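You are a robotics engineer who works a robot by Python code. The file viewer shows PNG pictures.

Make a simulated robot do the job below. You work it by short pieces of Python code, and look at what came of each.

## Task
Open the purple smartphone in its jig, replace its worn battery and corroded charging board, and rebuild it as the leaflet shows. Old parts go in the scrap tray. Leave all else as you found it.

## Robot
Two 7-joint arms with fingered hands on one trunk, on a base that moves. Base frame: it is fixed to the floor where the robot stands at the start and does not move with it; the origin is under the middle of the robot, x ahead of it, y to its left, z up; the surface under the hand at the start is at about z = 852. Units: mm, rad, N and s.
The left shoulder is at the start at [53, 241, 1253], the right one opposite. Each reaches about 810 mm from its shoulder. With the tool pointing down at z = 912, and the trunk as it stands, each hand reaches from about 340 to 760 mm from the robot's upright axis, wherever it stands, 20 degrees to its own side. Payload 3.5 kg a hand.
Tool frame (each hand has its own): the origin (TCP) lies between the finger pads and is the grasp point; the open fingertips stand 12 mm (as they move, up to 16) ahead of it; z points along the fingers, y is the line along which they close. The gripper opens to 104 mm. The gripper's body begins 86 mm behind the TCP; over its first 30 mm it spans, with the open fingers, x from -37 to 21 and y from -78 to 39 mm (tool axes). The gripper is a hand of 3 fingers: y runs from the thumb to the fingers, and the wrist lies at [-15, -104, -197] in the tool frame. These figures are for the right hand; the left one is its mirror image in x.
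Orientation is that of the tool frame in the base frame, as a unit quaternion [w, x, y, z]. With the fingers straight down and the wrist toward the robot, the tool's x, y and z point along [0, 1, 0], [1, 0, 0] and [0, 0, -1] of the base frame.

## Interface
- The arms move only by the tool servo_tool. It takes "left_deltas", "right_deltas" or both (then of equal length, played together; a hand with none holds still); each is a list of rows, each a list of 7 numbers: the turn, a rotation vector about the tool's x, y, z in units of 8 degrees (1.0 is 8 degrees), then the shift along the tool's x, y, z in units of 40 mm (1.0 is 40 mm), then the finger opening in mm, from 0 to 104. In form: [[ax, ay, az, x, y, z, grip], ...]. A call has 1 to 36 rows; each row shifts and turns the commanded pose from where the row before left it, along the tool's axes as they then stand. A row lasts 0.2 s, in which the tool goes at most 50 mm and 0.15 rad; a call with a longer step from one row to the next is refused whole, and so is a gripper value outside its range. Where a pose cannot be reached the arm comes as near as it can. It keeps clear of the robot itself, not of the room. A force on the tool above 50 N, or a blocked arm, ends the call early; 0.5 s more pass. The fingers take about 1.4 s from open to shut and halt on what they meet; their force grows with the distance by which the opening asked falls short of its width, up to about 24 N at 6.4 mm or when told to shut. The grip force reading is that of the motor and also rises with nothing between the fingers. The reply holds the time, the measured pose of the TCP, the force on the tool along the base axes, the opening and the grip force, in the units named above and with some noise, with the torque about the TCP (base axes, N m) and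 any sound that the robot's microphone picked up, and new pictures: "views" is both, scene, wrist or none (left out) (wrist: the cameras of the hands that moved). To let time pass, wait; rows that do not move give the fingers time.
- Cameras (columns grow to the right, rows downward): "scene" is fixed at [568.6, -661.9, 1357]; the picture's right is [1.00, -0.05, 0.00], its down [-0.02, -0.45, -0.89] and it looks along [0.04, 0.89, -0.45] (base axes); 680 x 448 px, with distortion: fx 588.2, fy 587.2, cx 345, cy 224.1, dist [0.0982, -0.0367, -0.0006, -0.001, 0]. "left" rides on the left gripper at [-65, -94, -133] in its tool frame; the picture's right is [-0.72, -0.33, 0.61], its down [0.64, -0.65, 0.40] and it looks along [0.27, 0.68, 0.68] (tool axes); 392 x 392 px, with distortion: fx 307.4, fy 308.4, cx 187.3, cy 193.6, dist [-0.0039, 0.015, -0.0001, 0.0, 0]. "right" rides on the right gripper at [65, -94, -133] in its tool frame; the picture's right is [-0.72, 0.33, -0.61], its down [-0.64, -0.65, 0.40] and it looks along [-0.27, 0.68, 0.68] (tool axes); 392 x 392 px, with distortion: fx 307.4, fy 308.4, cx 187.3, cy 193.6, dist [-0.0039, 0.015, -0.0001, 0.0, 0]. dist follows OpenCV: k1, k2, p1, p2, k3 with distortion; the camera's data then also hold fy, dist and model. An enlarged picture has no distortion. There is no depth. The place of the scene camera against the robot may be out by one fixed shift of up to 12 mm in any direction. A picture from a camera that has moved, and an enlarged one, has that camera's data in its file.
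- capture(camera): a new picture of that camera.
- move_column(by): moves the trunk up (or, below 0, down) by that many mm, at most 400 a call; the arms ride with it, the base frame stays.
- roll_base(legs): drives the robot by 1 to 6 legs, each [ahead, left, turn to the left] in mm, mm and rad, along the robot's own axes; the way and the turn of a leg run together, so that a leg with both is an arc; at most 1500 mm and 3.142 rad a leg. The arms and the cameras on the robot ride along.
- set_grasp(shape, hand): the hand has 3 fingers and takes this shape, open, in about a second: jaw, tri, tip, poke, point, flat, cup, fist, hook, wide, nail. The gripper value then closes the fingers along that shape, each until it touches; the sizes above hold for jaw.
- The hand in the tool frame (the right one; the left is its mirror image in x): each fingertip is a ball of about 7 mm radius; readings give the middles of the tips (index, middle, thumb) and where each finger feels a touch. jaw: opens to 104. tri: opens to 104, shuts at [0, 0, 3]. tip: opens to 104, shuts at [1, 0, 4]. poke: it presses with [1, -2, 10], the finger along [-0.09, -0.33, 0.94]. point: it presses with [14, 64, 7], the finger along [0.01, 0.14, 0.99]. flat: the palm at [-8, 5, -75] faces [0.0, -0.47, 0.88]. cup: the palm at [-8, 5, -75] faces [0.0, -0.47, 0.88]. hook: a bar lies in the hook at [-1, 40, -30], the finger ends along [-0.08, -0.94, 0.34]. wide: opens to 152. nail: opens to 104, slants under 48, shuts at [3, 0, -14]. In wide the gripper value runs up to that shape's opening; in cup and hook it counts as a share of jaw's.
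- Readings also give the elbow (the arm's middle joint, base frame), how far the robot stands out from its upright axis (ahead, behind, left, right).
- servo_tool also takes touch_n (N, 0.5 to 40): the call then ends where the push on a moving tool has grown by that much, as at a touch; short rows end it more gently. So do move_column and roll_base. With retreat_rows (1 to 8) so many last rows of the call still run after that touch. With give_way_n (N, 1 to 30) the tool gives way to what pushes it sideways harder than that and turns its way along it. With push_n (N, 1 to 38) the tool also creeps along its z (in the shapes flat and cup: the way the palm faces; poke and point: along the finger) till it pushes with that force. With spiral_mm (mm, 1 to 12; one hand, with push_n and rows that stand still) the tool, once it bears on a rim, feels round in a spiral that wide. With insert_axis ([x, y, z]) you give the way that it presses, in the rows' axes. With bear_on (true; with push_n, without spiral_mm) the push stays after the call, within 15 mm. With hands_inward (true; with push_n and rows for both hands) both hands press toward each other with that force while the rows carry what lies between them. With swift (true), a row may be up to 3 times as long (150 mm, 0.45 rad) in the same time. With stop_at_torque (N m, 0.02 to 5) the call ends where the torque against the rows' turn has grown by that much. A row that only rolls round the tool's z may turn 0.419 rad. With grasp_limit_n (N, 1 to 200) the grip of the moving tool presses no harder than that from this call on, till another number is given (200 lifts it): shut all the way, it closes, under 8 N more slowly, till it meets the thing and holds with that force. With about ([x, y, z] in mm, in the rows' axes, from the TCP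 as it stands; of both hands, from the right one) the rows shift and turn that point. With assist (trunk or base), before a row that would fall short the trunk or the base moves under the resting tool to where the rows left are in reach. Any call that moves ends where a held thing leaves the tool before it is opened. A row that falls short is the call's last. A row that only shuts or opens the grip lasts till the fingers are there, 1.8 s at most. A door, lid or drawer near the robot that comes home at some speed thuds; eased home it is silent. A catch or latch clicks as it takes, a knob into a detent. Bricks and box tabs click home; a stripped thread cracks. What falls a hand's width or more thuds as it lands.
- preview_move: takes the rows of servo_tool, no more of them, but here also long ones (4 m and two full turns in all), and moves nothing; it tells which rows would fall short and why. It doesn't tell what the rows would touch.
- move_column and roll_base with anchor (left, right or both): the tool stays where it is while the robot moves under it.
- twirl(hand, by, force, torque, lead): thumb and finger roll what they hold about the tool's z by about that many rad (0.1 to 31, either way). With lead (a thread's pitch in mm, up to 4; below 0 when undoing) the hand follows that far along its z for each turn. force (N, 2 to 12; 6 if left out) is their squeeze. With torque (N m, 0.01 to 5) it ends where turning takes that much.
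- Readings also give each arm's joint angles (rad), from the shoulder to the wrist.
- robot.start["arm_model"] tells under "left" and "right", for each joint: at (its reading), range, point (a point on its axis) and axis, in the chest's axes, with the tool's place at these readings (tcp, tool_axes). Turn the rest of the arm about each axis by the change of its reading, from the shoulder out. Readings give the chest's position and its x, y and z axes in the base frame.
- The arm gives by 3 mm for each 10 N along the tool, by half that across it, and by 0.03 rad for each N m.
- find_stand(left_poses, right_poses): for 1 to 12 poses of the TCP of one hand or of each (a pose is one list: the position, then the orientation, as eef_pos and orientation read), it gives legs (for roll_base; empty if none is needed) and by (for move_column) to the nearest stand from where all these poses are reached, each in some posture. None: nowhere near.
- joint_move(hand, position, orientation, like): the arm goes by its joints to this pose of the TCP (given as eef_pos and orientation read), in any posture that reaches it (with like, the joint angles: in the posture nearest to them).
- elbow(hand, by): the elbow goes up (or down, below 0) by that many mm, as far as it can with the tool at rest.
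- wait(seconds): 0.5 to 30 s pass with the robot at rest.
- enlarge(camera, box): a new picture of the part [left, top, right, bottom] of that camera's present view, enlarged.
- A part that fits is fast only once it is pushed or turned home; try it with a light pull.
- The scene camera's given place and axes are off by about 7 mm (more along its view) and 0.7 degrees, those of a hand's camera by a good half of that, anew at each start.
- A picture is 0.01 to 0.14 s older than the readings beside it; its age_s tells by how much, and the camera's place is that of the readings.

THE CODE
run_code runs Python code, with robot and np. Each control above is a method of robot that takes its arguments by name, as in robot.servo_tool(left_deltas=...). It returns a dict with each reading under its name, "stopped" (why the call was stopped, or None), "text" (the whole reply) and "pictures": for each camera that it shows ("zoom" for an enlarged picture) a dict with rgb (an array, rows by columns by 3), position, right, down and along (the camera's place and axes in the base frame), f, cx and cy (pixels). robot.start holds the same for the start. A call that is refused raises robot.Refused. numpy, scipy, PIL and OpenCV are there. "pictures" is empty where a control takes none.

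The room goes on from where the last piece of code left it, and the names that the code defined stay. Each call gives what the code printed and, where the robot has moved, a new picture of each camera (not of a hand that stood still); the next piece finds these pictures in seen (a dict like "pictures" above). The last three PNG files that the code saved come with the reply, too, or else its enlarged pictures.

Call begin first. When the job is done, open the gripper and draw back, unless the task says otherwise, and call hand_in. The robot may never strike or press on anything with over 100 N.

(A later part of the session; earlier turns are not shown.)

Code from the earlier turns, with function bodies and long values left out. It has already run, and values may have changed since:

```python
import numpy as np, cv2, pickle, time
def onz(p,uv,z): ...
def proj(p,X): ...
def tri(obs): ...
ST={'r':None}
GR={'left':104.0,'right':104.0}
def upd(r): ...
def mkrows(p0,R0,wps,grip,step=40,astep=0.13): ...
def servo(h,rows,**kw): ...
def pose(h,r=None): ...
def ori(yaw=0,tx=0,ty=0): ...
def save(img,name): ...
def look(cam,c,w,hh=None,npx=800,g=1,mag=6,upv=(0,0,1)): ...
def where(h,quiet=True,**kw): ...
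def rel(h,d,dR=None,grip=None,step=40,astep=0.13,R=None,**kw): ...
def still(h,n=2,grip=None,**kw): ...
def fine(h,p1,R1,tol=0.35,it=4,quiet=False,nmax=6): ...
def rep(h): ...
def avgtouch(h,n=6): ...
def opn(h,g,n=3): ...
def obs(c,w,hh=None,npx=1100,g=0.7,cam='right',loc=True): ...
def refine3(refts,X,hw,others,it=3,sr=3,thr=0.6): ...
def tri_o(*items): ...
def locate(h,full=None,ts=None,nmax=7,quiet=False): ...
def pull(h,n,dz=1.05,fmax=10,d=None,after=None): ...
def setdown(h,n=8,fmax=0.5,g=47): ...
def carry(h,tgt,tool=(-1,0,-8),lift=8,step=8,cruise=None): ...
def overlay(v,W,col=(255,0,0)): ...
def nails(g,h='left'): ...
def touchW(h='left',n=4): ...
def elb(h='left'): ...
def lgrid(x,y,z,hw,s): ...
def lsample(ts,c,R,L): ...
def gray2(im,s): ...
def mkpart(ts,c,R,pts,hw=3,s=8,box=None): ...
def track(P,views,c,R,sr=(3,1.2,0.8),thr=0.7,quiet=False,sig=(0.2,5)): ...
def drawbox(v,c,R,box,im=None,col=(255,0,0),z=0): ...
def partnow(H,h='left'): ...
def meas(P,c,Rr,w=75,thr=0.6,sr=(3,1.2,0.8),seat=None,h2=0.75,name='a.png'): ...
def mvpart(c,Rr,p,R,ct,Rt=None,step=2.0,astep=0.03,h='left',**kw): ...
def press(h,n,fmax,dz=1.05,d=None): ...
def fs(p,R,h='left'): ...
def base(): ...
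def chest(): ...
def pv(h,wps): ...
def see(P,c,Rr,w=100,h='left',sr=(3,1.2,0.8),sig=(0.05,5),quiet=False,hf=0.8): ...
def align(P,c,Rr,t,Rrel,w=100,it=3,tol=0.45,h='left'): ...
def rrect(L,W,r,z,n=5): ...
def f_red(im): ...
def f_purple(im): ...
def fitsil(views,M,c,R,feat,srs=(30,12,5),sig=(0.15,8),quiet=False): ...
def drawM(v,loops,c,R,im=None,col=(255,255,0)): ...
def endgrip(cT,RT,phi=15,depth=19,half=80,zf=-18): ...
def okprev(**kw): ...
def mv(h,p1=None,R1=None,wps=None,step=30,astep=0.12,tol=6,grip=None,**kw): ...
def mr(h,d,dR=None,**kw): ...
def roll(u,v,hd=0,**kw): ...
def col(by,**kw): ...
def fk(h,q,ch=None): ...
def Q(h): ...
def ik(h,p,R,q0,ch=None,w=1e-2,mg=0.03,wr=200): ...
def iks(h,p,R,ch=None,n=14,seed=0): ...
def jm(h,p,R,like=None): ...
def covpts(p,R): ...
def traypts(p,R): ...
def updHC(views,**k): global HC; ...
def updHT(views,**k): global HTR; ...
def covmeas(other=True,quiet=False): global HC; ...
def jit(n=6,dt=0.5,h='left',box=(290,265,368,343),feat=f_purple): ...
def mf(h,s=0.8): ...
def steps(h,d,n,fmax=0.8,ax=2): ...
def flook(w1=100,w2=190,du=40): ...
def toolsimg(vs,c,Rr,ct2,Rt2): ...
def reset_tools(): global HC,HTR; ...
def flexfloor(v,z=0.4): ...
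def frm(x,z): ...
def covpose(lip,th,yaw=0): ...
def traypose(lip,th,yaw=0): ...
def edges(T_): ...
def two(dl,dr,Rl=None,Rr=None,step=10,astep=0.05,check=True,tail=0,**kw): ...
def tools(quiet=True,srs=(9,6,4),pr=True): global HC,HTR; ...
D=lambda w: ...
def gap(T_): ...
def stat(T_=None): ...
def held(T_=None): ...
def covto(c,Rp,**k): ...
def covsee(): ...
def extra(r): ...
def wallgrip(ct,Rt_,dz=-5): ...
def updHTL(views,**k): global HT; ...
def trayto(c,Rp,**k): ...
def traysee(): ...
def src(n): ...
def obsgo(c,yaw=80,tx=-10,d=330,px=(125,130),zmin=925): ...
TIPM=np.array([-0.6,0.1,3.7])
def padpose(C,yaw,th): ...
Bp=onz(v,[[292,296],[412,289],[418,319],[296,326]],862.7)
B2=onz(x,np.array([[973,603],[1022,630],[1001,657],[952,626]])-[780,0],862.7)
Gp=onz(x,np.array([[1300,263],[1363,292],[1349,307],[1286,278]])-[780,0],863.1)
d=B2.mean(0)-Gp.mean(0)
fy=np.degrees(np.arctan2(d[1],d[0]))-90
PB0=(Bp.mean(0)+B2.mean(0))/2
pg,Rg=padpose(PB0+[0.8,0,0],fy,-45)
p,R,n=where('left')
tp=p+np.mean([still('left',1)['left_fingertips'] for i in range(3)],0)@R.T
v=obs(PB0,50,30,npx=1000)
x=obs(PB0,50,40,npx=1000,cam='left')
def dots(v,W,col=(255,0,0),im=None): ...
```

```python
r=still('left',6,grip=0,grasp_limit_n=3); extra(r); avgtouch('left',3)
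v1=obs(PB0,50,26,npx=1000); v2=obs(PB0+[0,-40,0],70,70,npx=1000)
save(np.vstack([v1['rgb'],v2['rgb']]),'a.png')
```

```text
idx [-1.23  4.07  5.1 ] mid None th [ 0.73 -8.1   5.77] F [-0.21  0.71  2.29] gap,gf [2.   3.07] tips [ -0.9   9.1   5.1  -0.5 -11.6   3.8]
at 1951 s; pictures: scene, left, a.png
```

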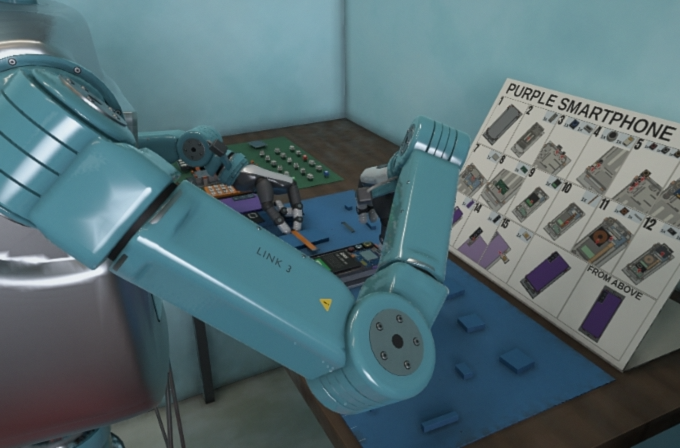

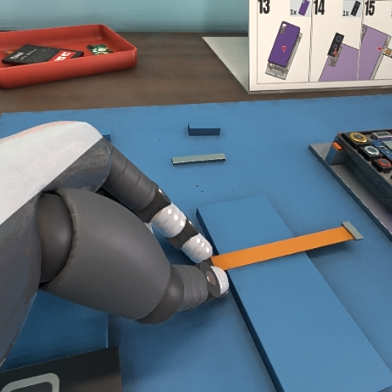

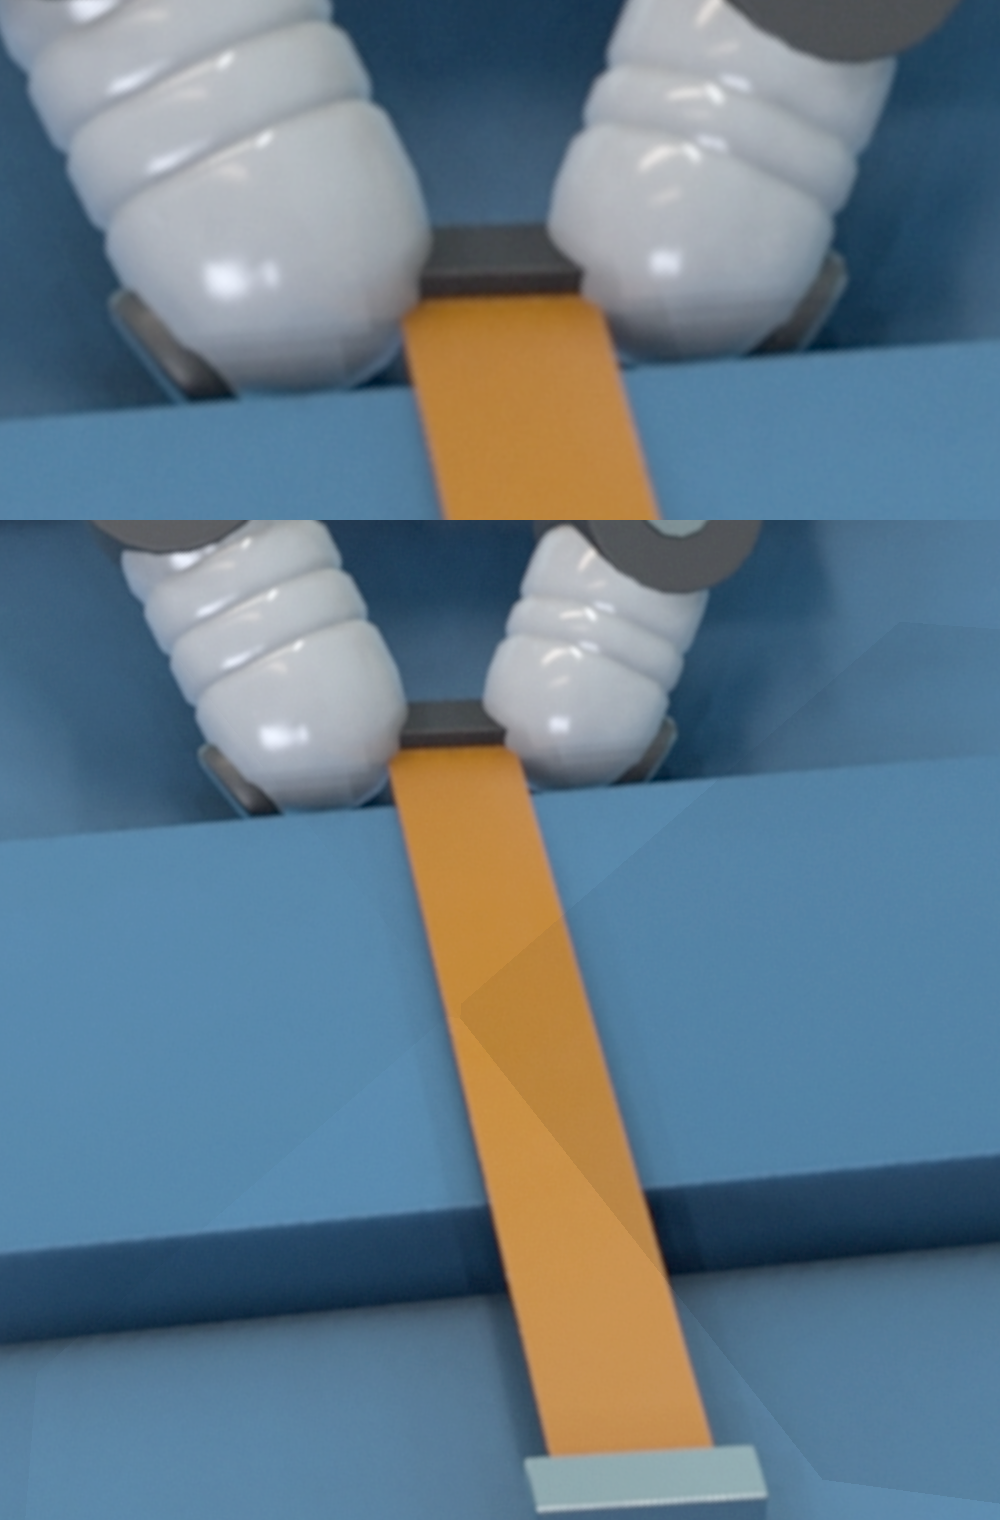

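```python
rel('left',[0,0,3],step=1); avgtouch('left',1); rel('left',[0,0,12],step=2); avgtouch('left',2)
v2=obs(PB0+[0,-40,14],80,80,npx=780); x=obs(PB0+[0,-45,14],130,130,npx=780,cam='left')
save(np.hstack([v2['rgb'],x['rgb']]),'a.png')
```

```text
idx [-1.1  3.9  3.7] mid None th [ 0.9 -6.   3.9] F [ 0.41 -0.15  0.05] gap,gf [1.9 3. ] tips [ -0.9   9.1   5.1   0.2 -11.6   4.2]
   idx [-1.3   4.4   4.55] mid None th [-0.2 -5.9  4. ] F [-0.22  0.08 -0.02] gap,gf [1.9 3. ] tips [ -0.9   9.1   5.1   0.2 -11.6   4.2]
at 1955 s; pictures: scene, left, a.png
```

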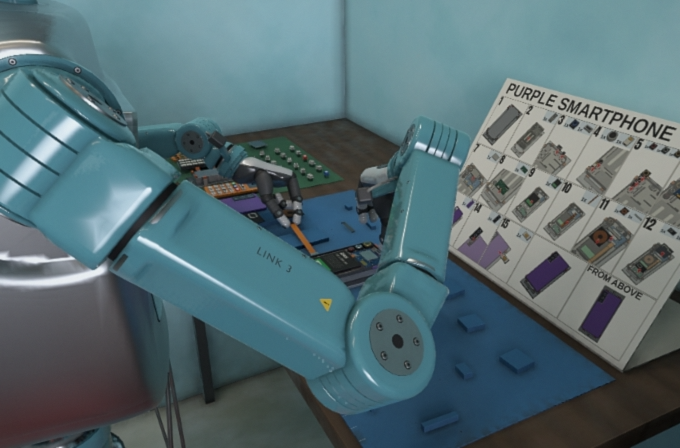

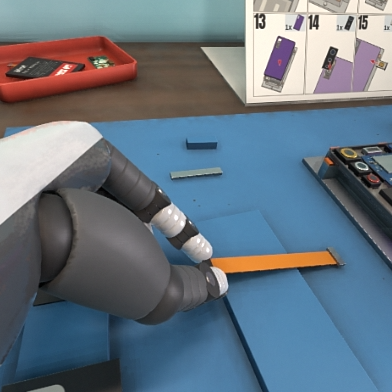

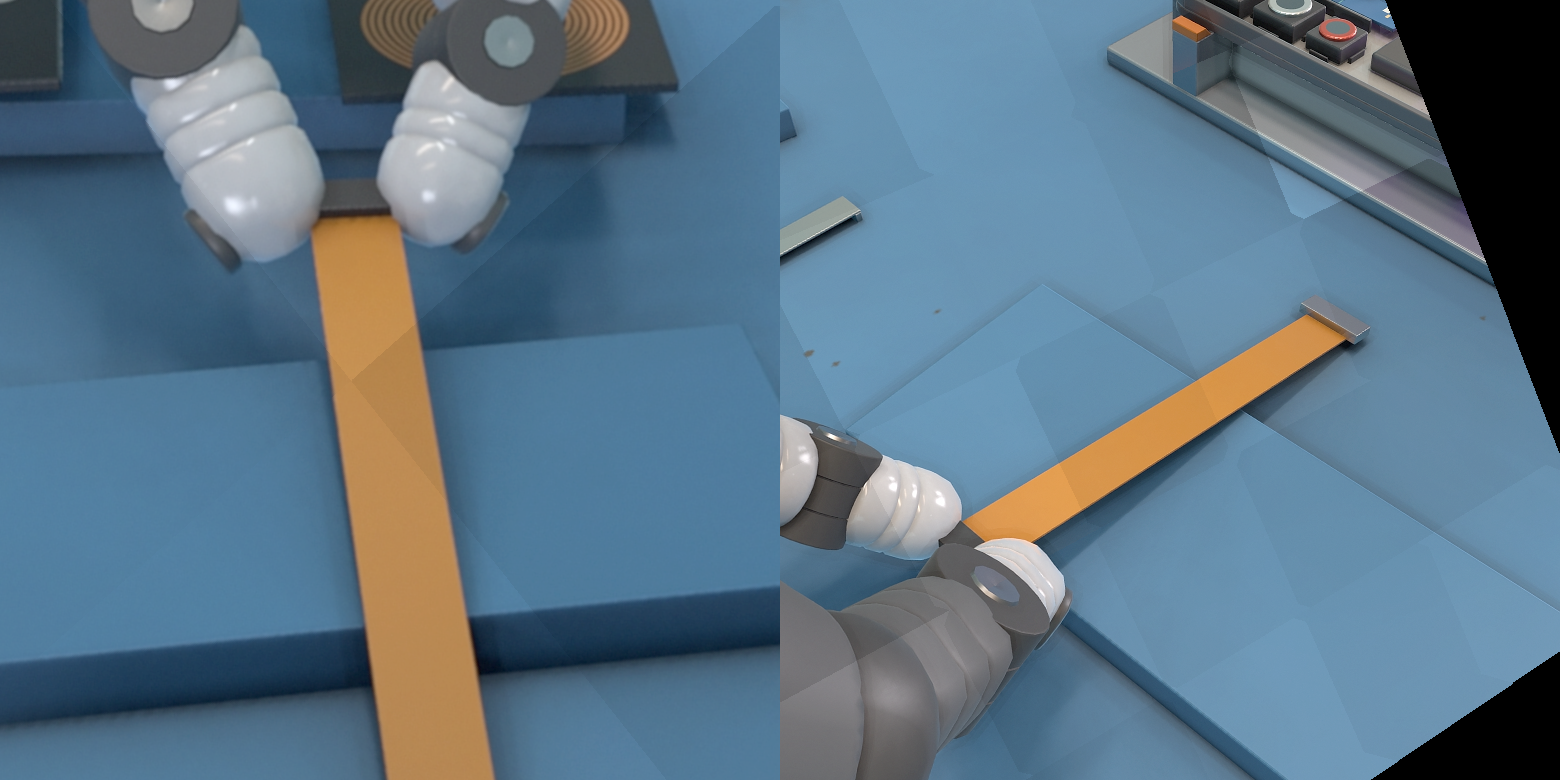

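```python
p,R=pose('left'); C=p+R@TIPM; tipv=C[1]-np.sqrt(97**2-(C[2]-853)**2); print(C,tipv)
wps=[]
for al,th in ((25,-42),(40,-36),(55,-28),(70,-20),(85,-12)):
    wps.append(padpose([C[0],tipv+98*np.cos(np.radians(al)),853+98*np.sin(np.radians(al))],fy,th))
wps.append(padpose([C[0],tipv+10,990],fy,-5))
mv('left',wps=wps,step=5,astep=0.04); elb('left'); upd(robot.wait(seconds=1.0)); avgtouch('left',1)
p,R=pose('left'); C=p+R@TIPM
s=look('scene',C+[0,0,-50],130,150,700); x=obs(C+[0,0,-50],130,150,npx=700,cam='left',loc=False)
save(np.hstack([s['rgb'],x['rgb']]),'a.png')
```

```text
[591.05  70.22 875.5 ] -24.132601062801726
   elbow [ 476.02  258.97 1057.3 ] [1.115, 0.517, -1.019, 2.395, 0.597, -2.014, 1.428]
   idx [-0.5  4.5  5.5] mid None th [-0.7 -6.   3.5] F [-0.01 -0.19  0.23] gap,gf [0.  3.1] tips [ -0.9   9.1   5.1  -1.  -11.9   4.2]
at 1964 s; pictures: scene, left, a.png
```

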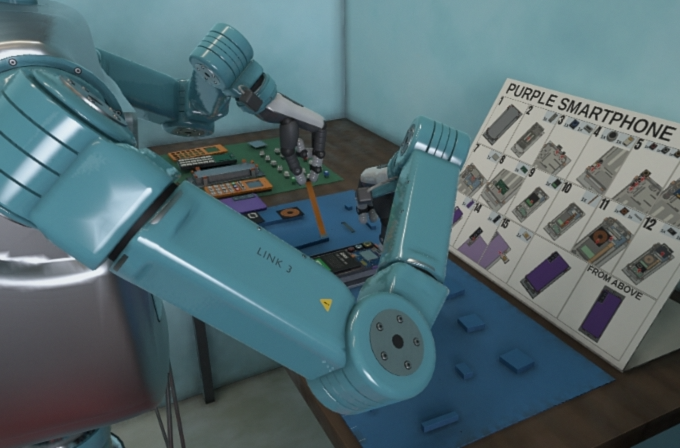

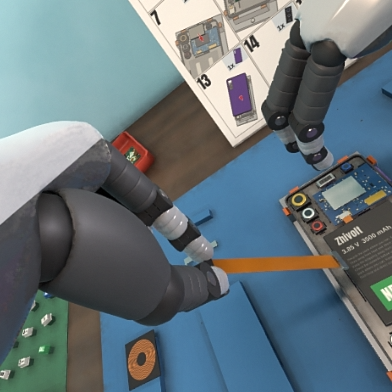

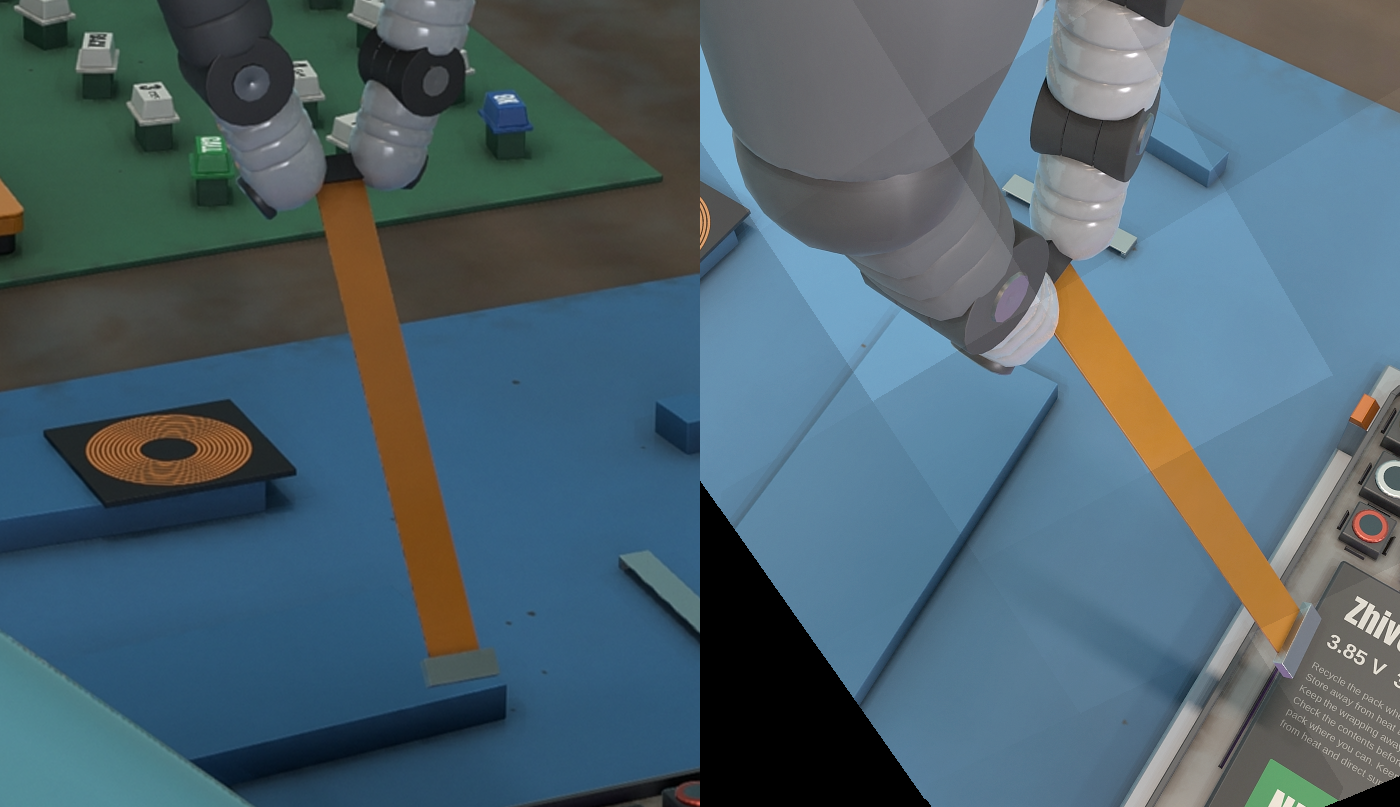

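```python
Tp,res=tri([(s,[463,681]),(x,[1303-700,640])]); d=Tp-C; print(Tp,res,d,np.linalg.norm(d),np.degrees(np.arctan2(-d[2],np.hypot(d[0],d[1]))))
mv('right',[690,-300,985],ori(80,-5),step=25); elb('right')
def tipgo(C1,th=None,**k):
    p,R=pose('left'); R1=R if th is None else padpose(C1,fy,th)[1]; return mv('left',np.array(C1,float)-R1@TIPM,R1,**k)
upd(robot.elbow(hand='left',by=50))
T1=np.array([595,70,875.]); tipgo(np.r_[(T1-d)[:2],985],step=8); tipgo(T1-d,step=5); upd(robot.wait(seconds=0.5)); elb('left')
p,R=pose('left'); C=p+R@TIPM
s=look('scene',C+d/2,130,150,700); x=obs(C+d/2,130,150,npx=700,cam='left',loc=False)
save(np.hstack([dots(s,[C,C+d]),dots(x,[C,C+d])]),'a.png')
```

```text
[587.3  -73.57 913.34] [0.19 0.19] [ -3.54 -60.37 -78.54] 99.11869337601217 52.40442615258413
   elbow [ 451.28 -526.94 1057.7 ] [1.025, 0.665, -0.567, 1.585, 1.541, -1.529, -0.766]
   elbow [ 359.16  399.23 1134.8 ] [1.157, 1.206, -1.169, 2.449, 0.735, -1.379, 1.349]
at 1973 s; pictures: scene, right, left, a.png
```

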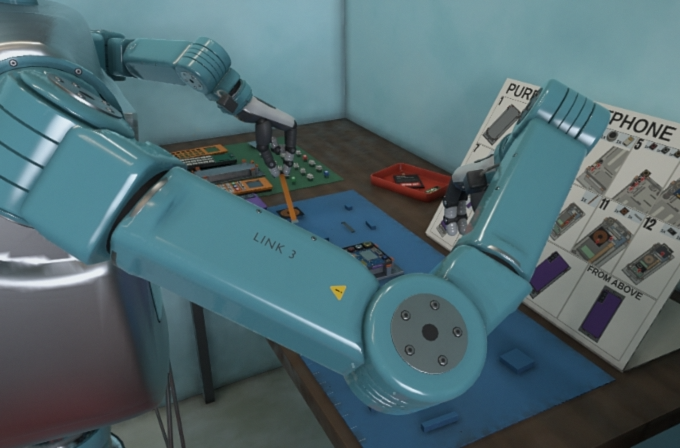

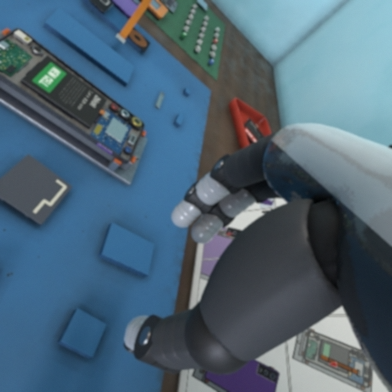

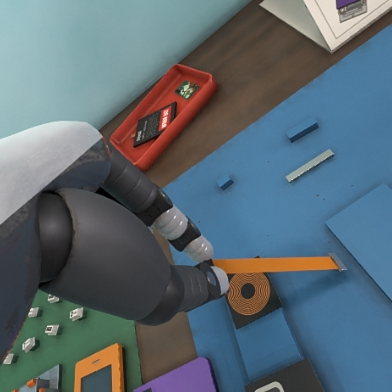

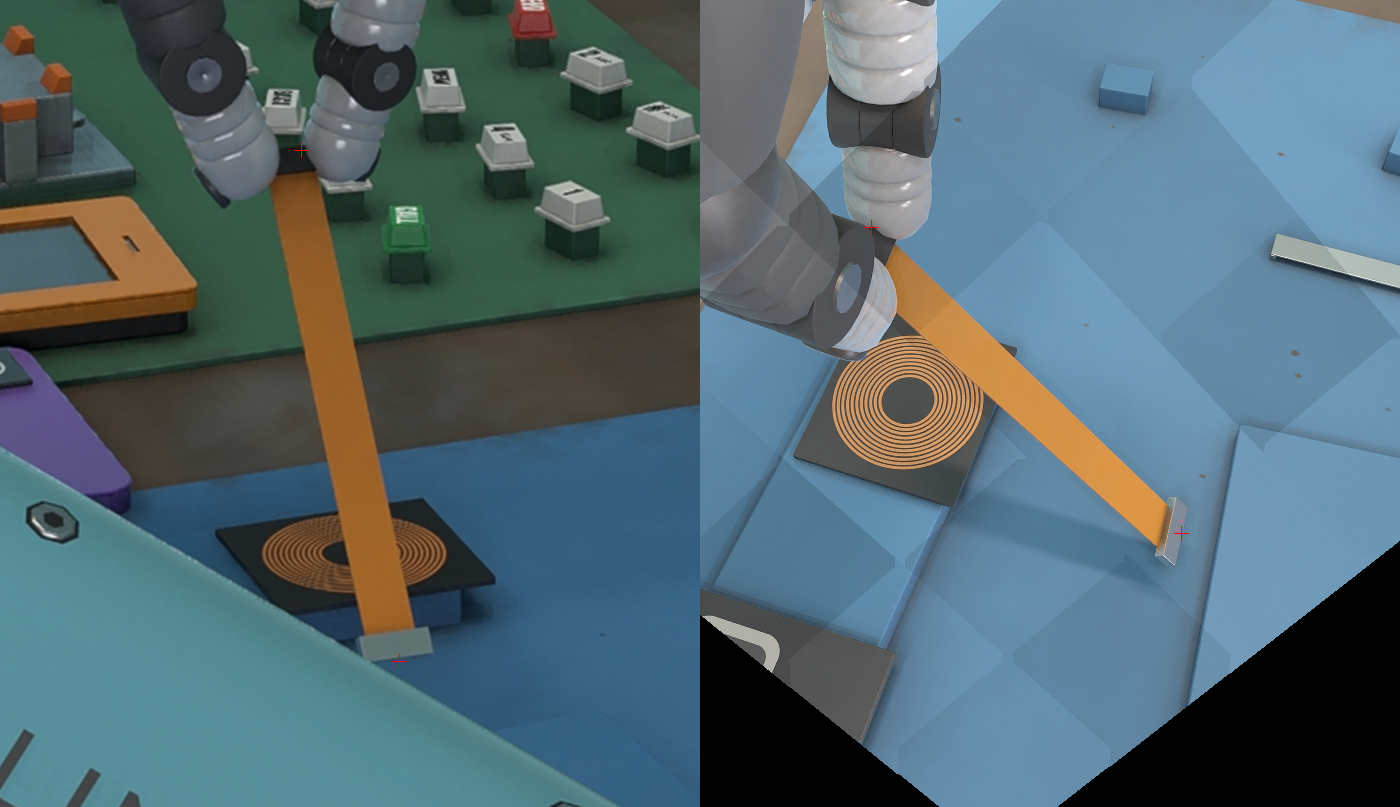

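```python
obsgo([592,40,880],yaw=82,tx=-12,d=380,px=(120,120))
p,R,n=where('left'); dC=pose('left')[0]-p; print('offset',dC,n)
uu=C[0]; Ls=98.0
def arc(Cs,step=4):
    R=pose('left')[1]; return mv('left',wps=[(np.array(c_)+dC-R@TIPM,R) for c_ in Cs],step=step)
def flexpic(tip=None):
    upd(robot.wait(seconds=0.5)); p,R=pose('left'); C=p+R@TIPM-dC; m=(C+(np.array([595,64,858]) if tip is None else tip))/2
    s=look('scene',m,130,140,700); x=obs(m,130,140,npx=700,cam='left',loc=False); save(np.hstack([s['rgb'],x['rgb']]),'a.png'); avgtouch('left',1); return s,x
a0=np.radians(52.4)
arc([[uu,68+Ls*np.cos(a0),856.3+Ls*np.sin(a0)]],step=3)
arc([[uu,63+Ls*np.cos(a),856+Ls*np.sin(a)] for a in np.radians([54,62,70,78,84,90])]); avgtouch('left',1)
s,x=flexpic(); save(np.hstack([s['rgb'],x['rgb']]),'b.png')
if ST['r'].get('left_touch'):
    arc([[uu,62.6-D*np.sin(np.radians(b_)),861+D*np.cos(np.radians(b_))] for b_,D in ((10,92.5),(20,92),(30,91),(40,90))]); s,x=flexpic()
```

```text
observer tcp [ 642.33 -174.05  966.54] cam [ 561.32 -283.44 1077.09]
   elbow [ 445.49 -484.92 1018.4 ] [0.911, 0.511, -0.649, 1.817, 1.4, -1.354, -0.55]
offset [ 0.91  0.78 -0.12] 6
   idx [-1.3  4.   4.9] mid None th [-0.9 -5.   4.1] F [0.14 0.07 0.17] gap,gf [0.  3.3] tips [ -0.9   9.1   5.1  -1.  -11.9   4.2]
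   idx [-0.8  3.9  4.6] mid None th [-1.4 -5.4  4.1] F [0.16 0.26 0.01] gap,gf [0.  2.6] tips [ -0.9   9.1   5.1  -1.  -11.9   4.2]
   idx [-1.4  3.9  5.5] mid None th [-0.6 -4.8  3.7] F [0.32 0.03 0.07] gap,gf [0.  3.1] tips [ -0.9   9.1   5.1  -1.  -11.9   4.2]
at 1988 s; pictures: scene, right, left, b.png, a.png
```

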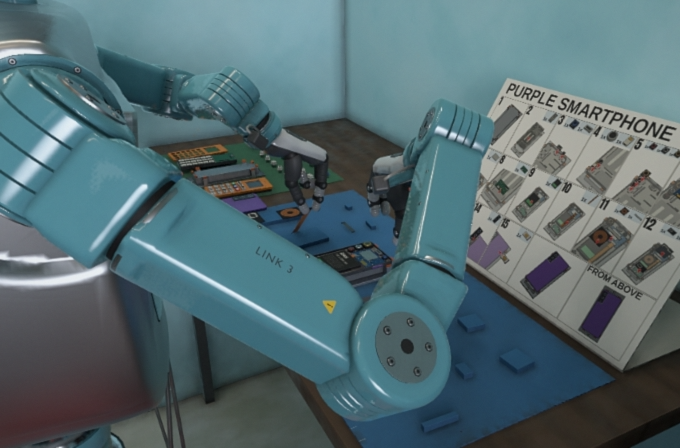

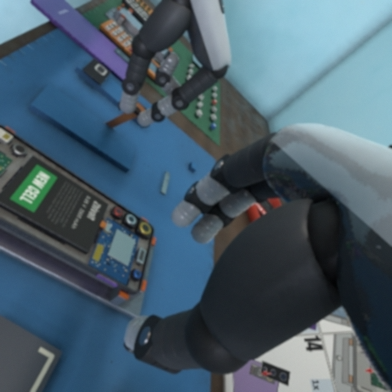

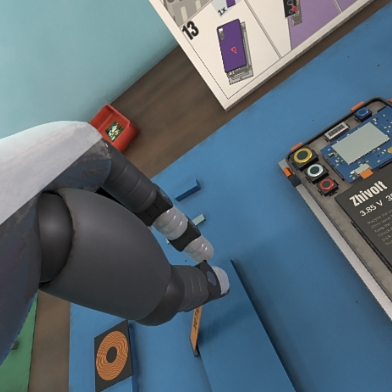

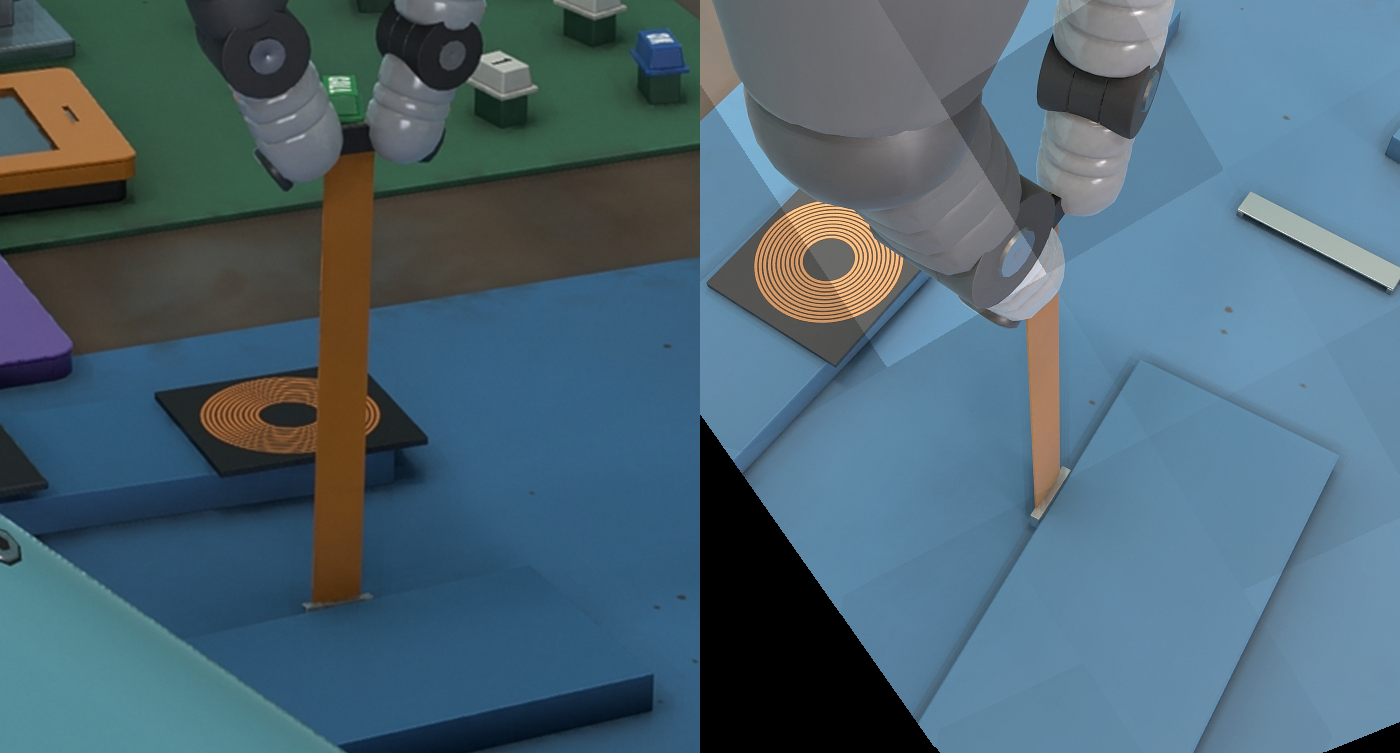

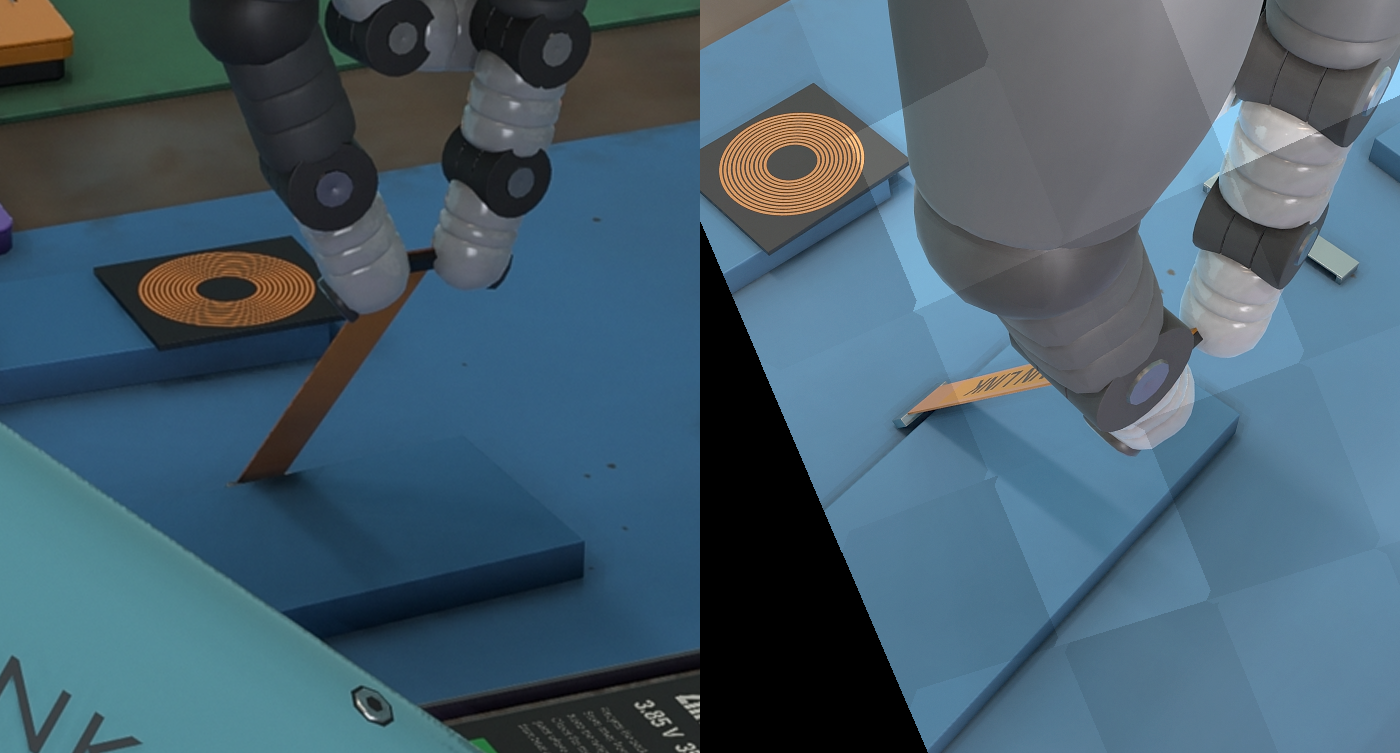

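```python
arc([[uu,62.2-D*np.sin(np.radians(b_)),861.3+D*np.cos(np.radians(b_))] for b_,D in ((50,88.5),(60,86),(70,81),(78,76),(84,74),(89,74))],step=3); s,x=flexpic(np.array([595,85,861])); save(np.hstack([s['rgb'],x['rgb']]),'b.png')
if ST['r'].get('left_touch'):
    rel('left',[0,0,25],step=2.5); upd(robot.wait(seconds=1.0)); p,R=pose('left'); C=p+R@TIPM-dC; print(C)
    s=look('scene',C+[0,45,-8],130,100,700); x=obs(C+[0,45,-8],130,100,npx=700,cam='left'); v=obs(C+[0,45,-8],90,69.3,npx=700); avgtouch('left',1)
    save(np.vstack([np.hstack([s['rgb'],x['rgb']]),np.hstack([v['rgb'],v['rgb']*0])]),'a.png')
```

```text
idx [-1.2  4.1  5.1] mid None th [-0.5 -6.5  4.3] F [-0.24  0.46  0.32] gap,gf [0.9 2.4] tips [ -0.9   9.1   5.1   0.3 -11.9   3.2]
[597.93 -12.1  887.89]
locate: only 1 landmarks
   idx [-0.7  3.3  4.8] mid None th [-0.8 -5.5  3.2] F [-0.54 -0.39 -0.22] gap,gf [0.9 3.1] tips [ -0.9   9.1   5.1   0.3 -11.9   3.2]
at 1998 s; pictures: scene, left, b.png, a.png
```

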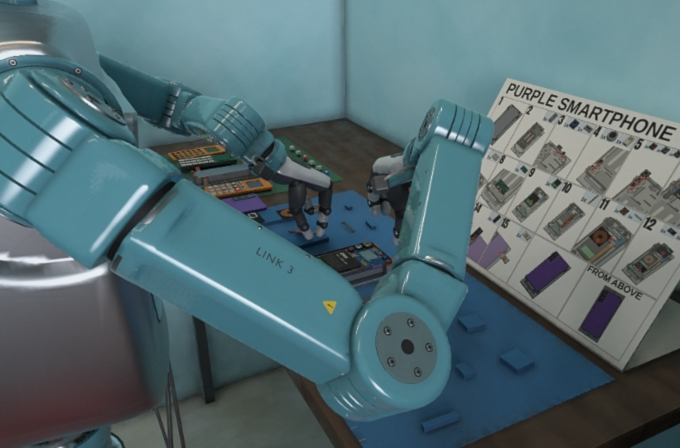

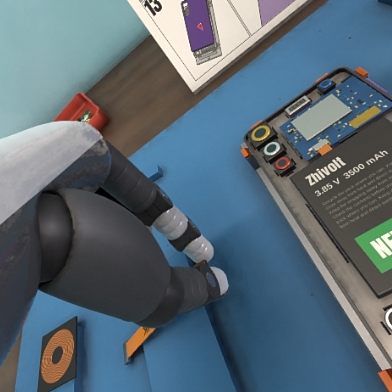

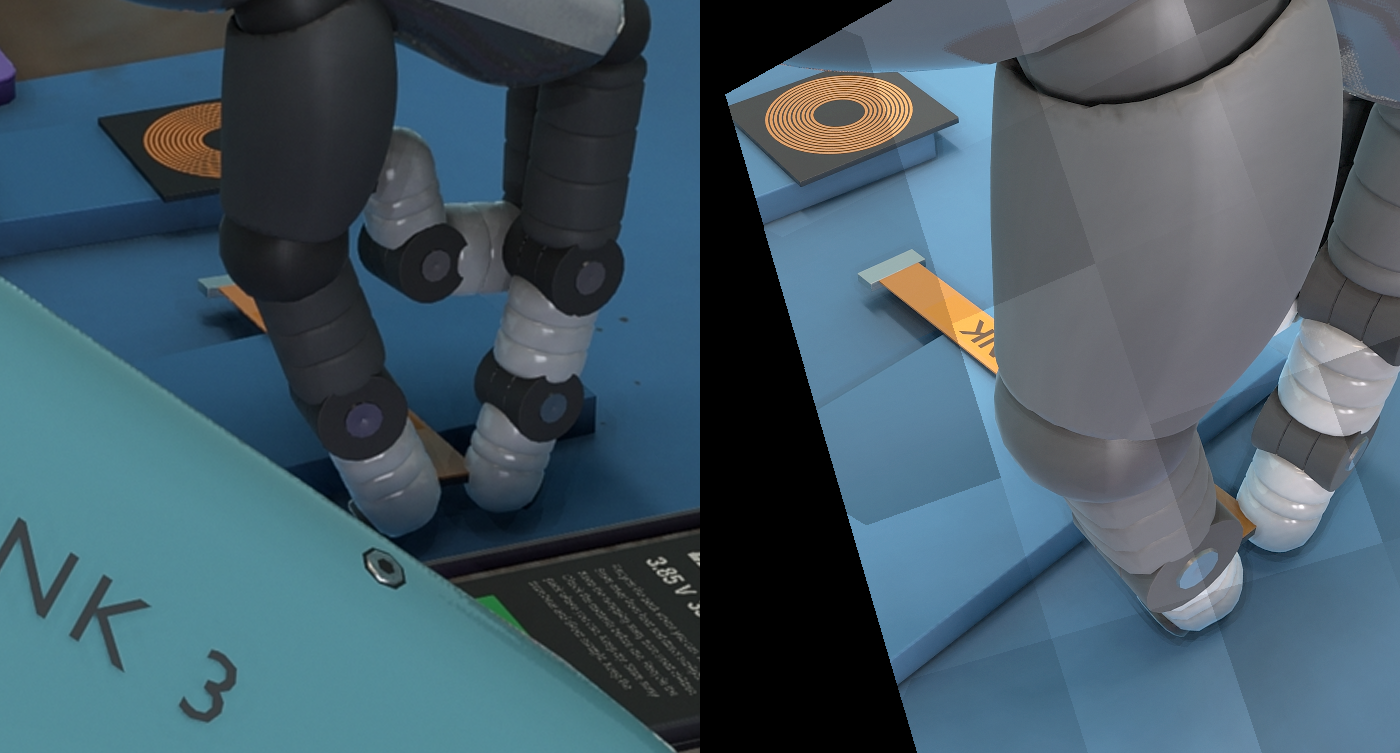

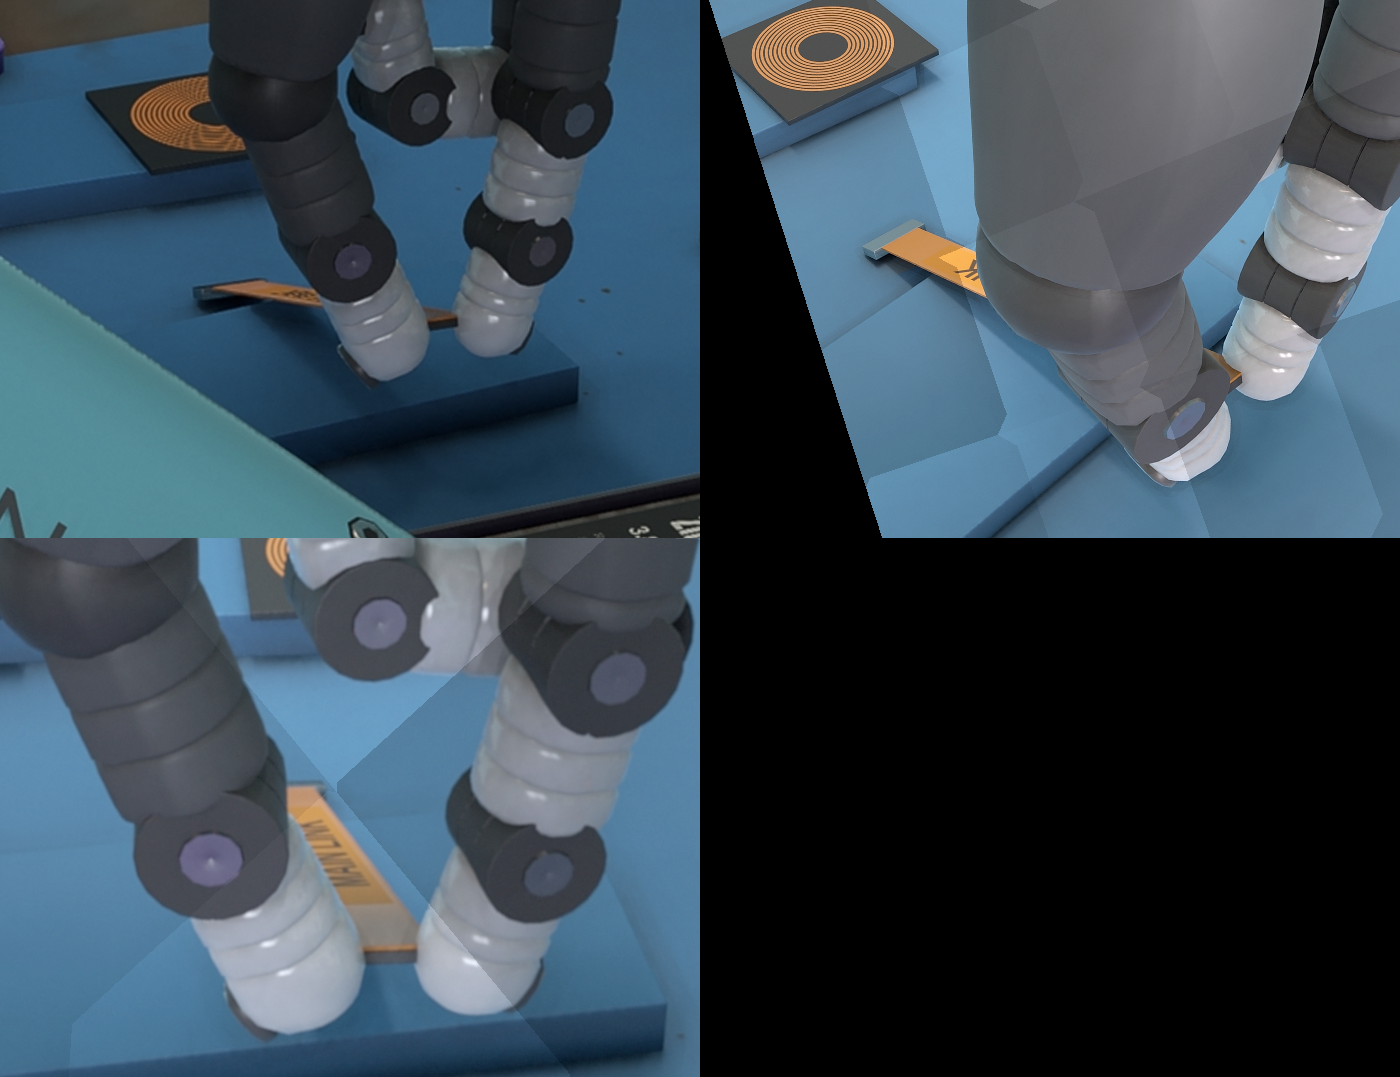

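```python
p,R=pose('left'); C=p+R@TIPM
w1=padpose(C+[0,0,22],fy,5); w2=padpose(C+[0,0,30],fy,16); w3=padpose([570,-10,920],-45,16); w4=padpose([545,-15,920],-90,16)
q=Q('left')
for w in (w1,w2,w3,w4,padpose([537.5,-122.6,886],-90,16)):
    q,e,er=ik('left',w[0],w[1],q); print(q,round(e,1),round(er,1),fk('left',q)[2][3].round())
mv('left',wps=[w1,w2],step=4,astep=0.03); elb('left'); avgtouch('left',1)
upd(robot.wait(seconds=0.5)); p,R=pose('left'); C=p+R@TIPM-dC
s=look('scene',C+[0,45,-8],130,100,700); x=obs(C+[0,45,-8],130,100,npx=700,cam='left',loc=False)
save(np.hstack([s['rgb'],x['rgb']]),'a.png')
```

```text
[ 1.37  0.53 -1.56  2.25  0.58 -1.81  1.65] 0.0 0.0 [ 498.  258. 1103.]
[ 1.5   0.39 -1.68  2.16  0.69 -1.93  1.67] 0.0 0.0 [ 522.  218. 1131.]
[ 1.58  0.74 -1.8   2.45  0.53 -1.31  1.05] 0.0 0.0 [ 477.  312. 1157.]
[ 1.74  0.94 -1.95  2.36  1.05 -0.62 -0.  ] 0.0 0.0 [ 438.  357. 1190.]
[ 1.51  0.54 -1.81  2.21  0.75 -0.8   0.33] 0.0 0.0 [ 505.  261. 1135.]
   elbow [ 511.23  218.66 1100.4 ] [1.372, 0.401, -1.56, 2.161, 0.593, -2.0, 1.555]
   idx [0.2 3.9 4.8] mid None th [-1.4 -6.5  3.8] F [ 0.13 -0.2   0.27] gap,gf [0.9 2.5] tips [ -0.9   9.1   5.1   0.3 -11.9   3.2]
at 2002 s; pictures: scene, left, a.png
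```

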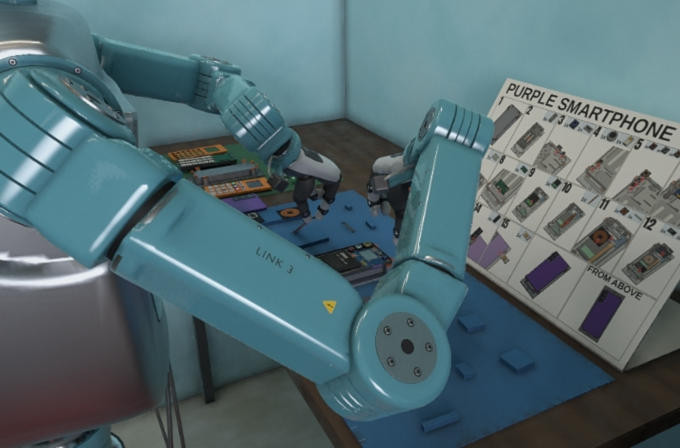

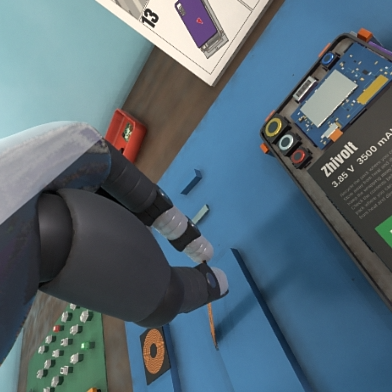

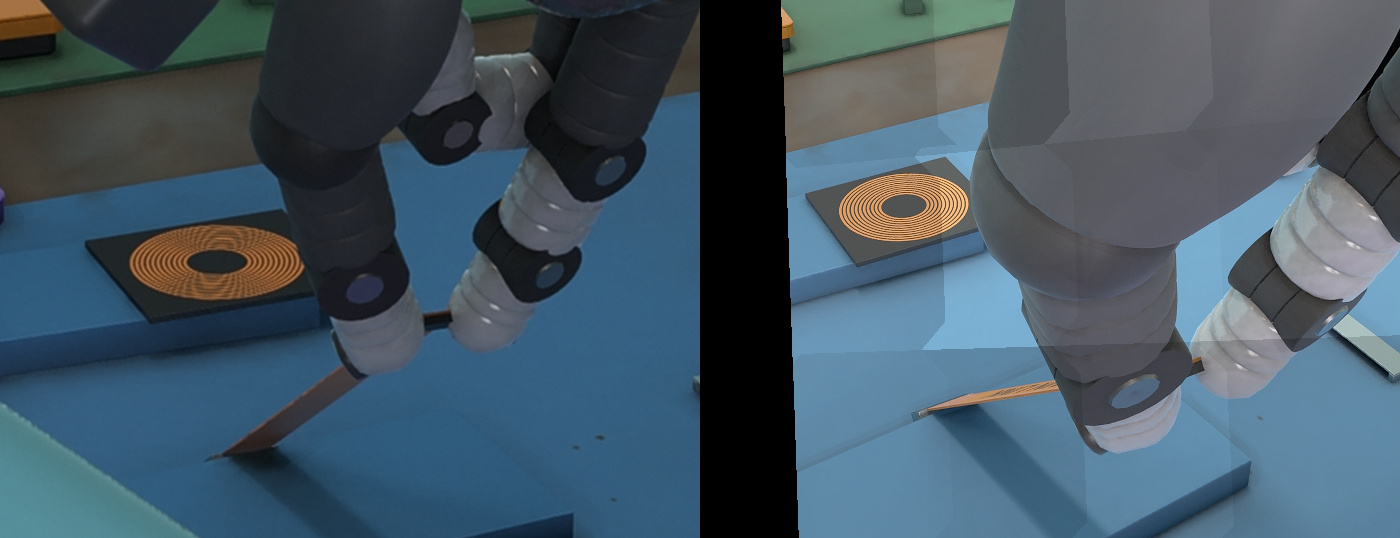

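```python
p,R=pose('left'); C=p+R@TIPM
mv('left',wps=[padpose([C[0],C[1]+12,945],fy,5),padpose([C[0],C[1]+15,985],fy,0)],step=5,astep=0.03); avgtouch('left',1)
mv('right',[660,-270,985],ori(80,-12),step=25)
mv('left',wps=[padpose([580,-10,985],-45,0),padpose([570,-30,985],-90,0)],step=6,astep=0.05); elb('left'); avgtouch('left',1)
obsgo([590,-122,885],yaw=88,tx=-20,d=340,px=(120,125))
v=obs([631,-122,879],36,22,npx=700); v2=obs([537.5,-122,879],36,22,npx=700)
p,R=pose('left'); C=p+R@TIPM; s=look('scene',C+[25,0,-45],130,130,700); x=obs(C+[25,0,-45],130,130,npx=700,cam='left',loc=False)
save(np.vstack([np.hstack([v2['rgb'],v['rgb']]),np.hstack([s['rgb'],x['rgb']])]),'a.png')
```

```text
idx [-1.7  4.2  5.2] mid None th [-0.3 -6.4  4.5] F [0.1  0.16 0.05] gap,gf [0.9 3.2] tips [ -0.9   9.1   5.1   0.3 -11.9   3.2]
   elbow [ 460.18  331.67 1162.7 ] [1.545, 0.831, -1.419, 2.073, 1.71, -1.011, -0.34]
   idx [-1.4  4.   4.6] mid None th [-1.1 -6.3  4.2] F [0.17 0.   0.26] gap,gf [0.9 2.6] tips [ -0.9   9.1   5.1   0.3 -11.9   3.2]
observer tcp [ 658.54 -301.34  929.99] cam [ 588.91 -432.81 1022.82]
   elbow [ 400.29 -535.81 1015.8 ] [0.761, 0.691, -0.429, 1.541, 1.754, -1.449, -1.114]
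at 2017 s; pictures: scene, right, left, a.png
```

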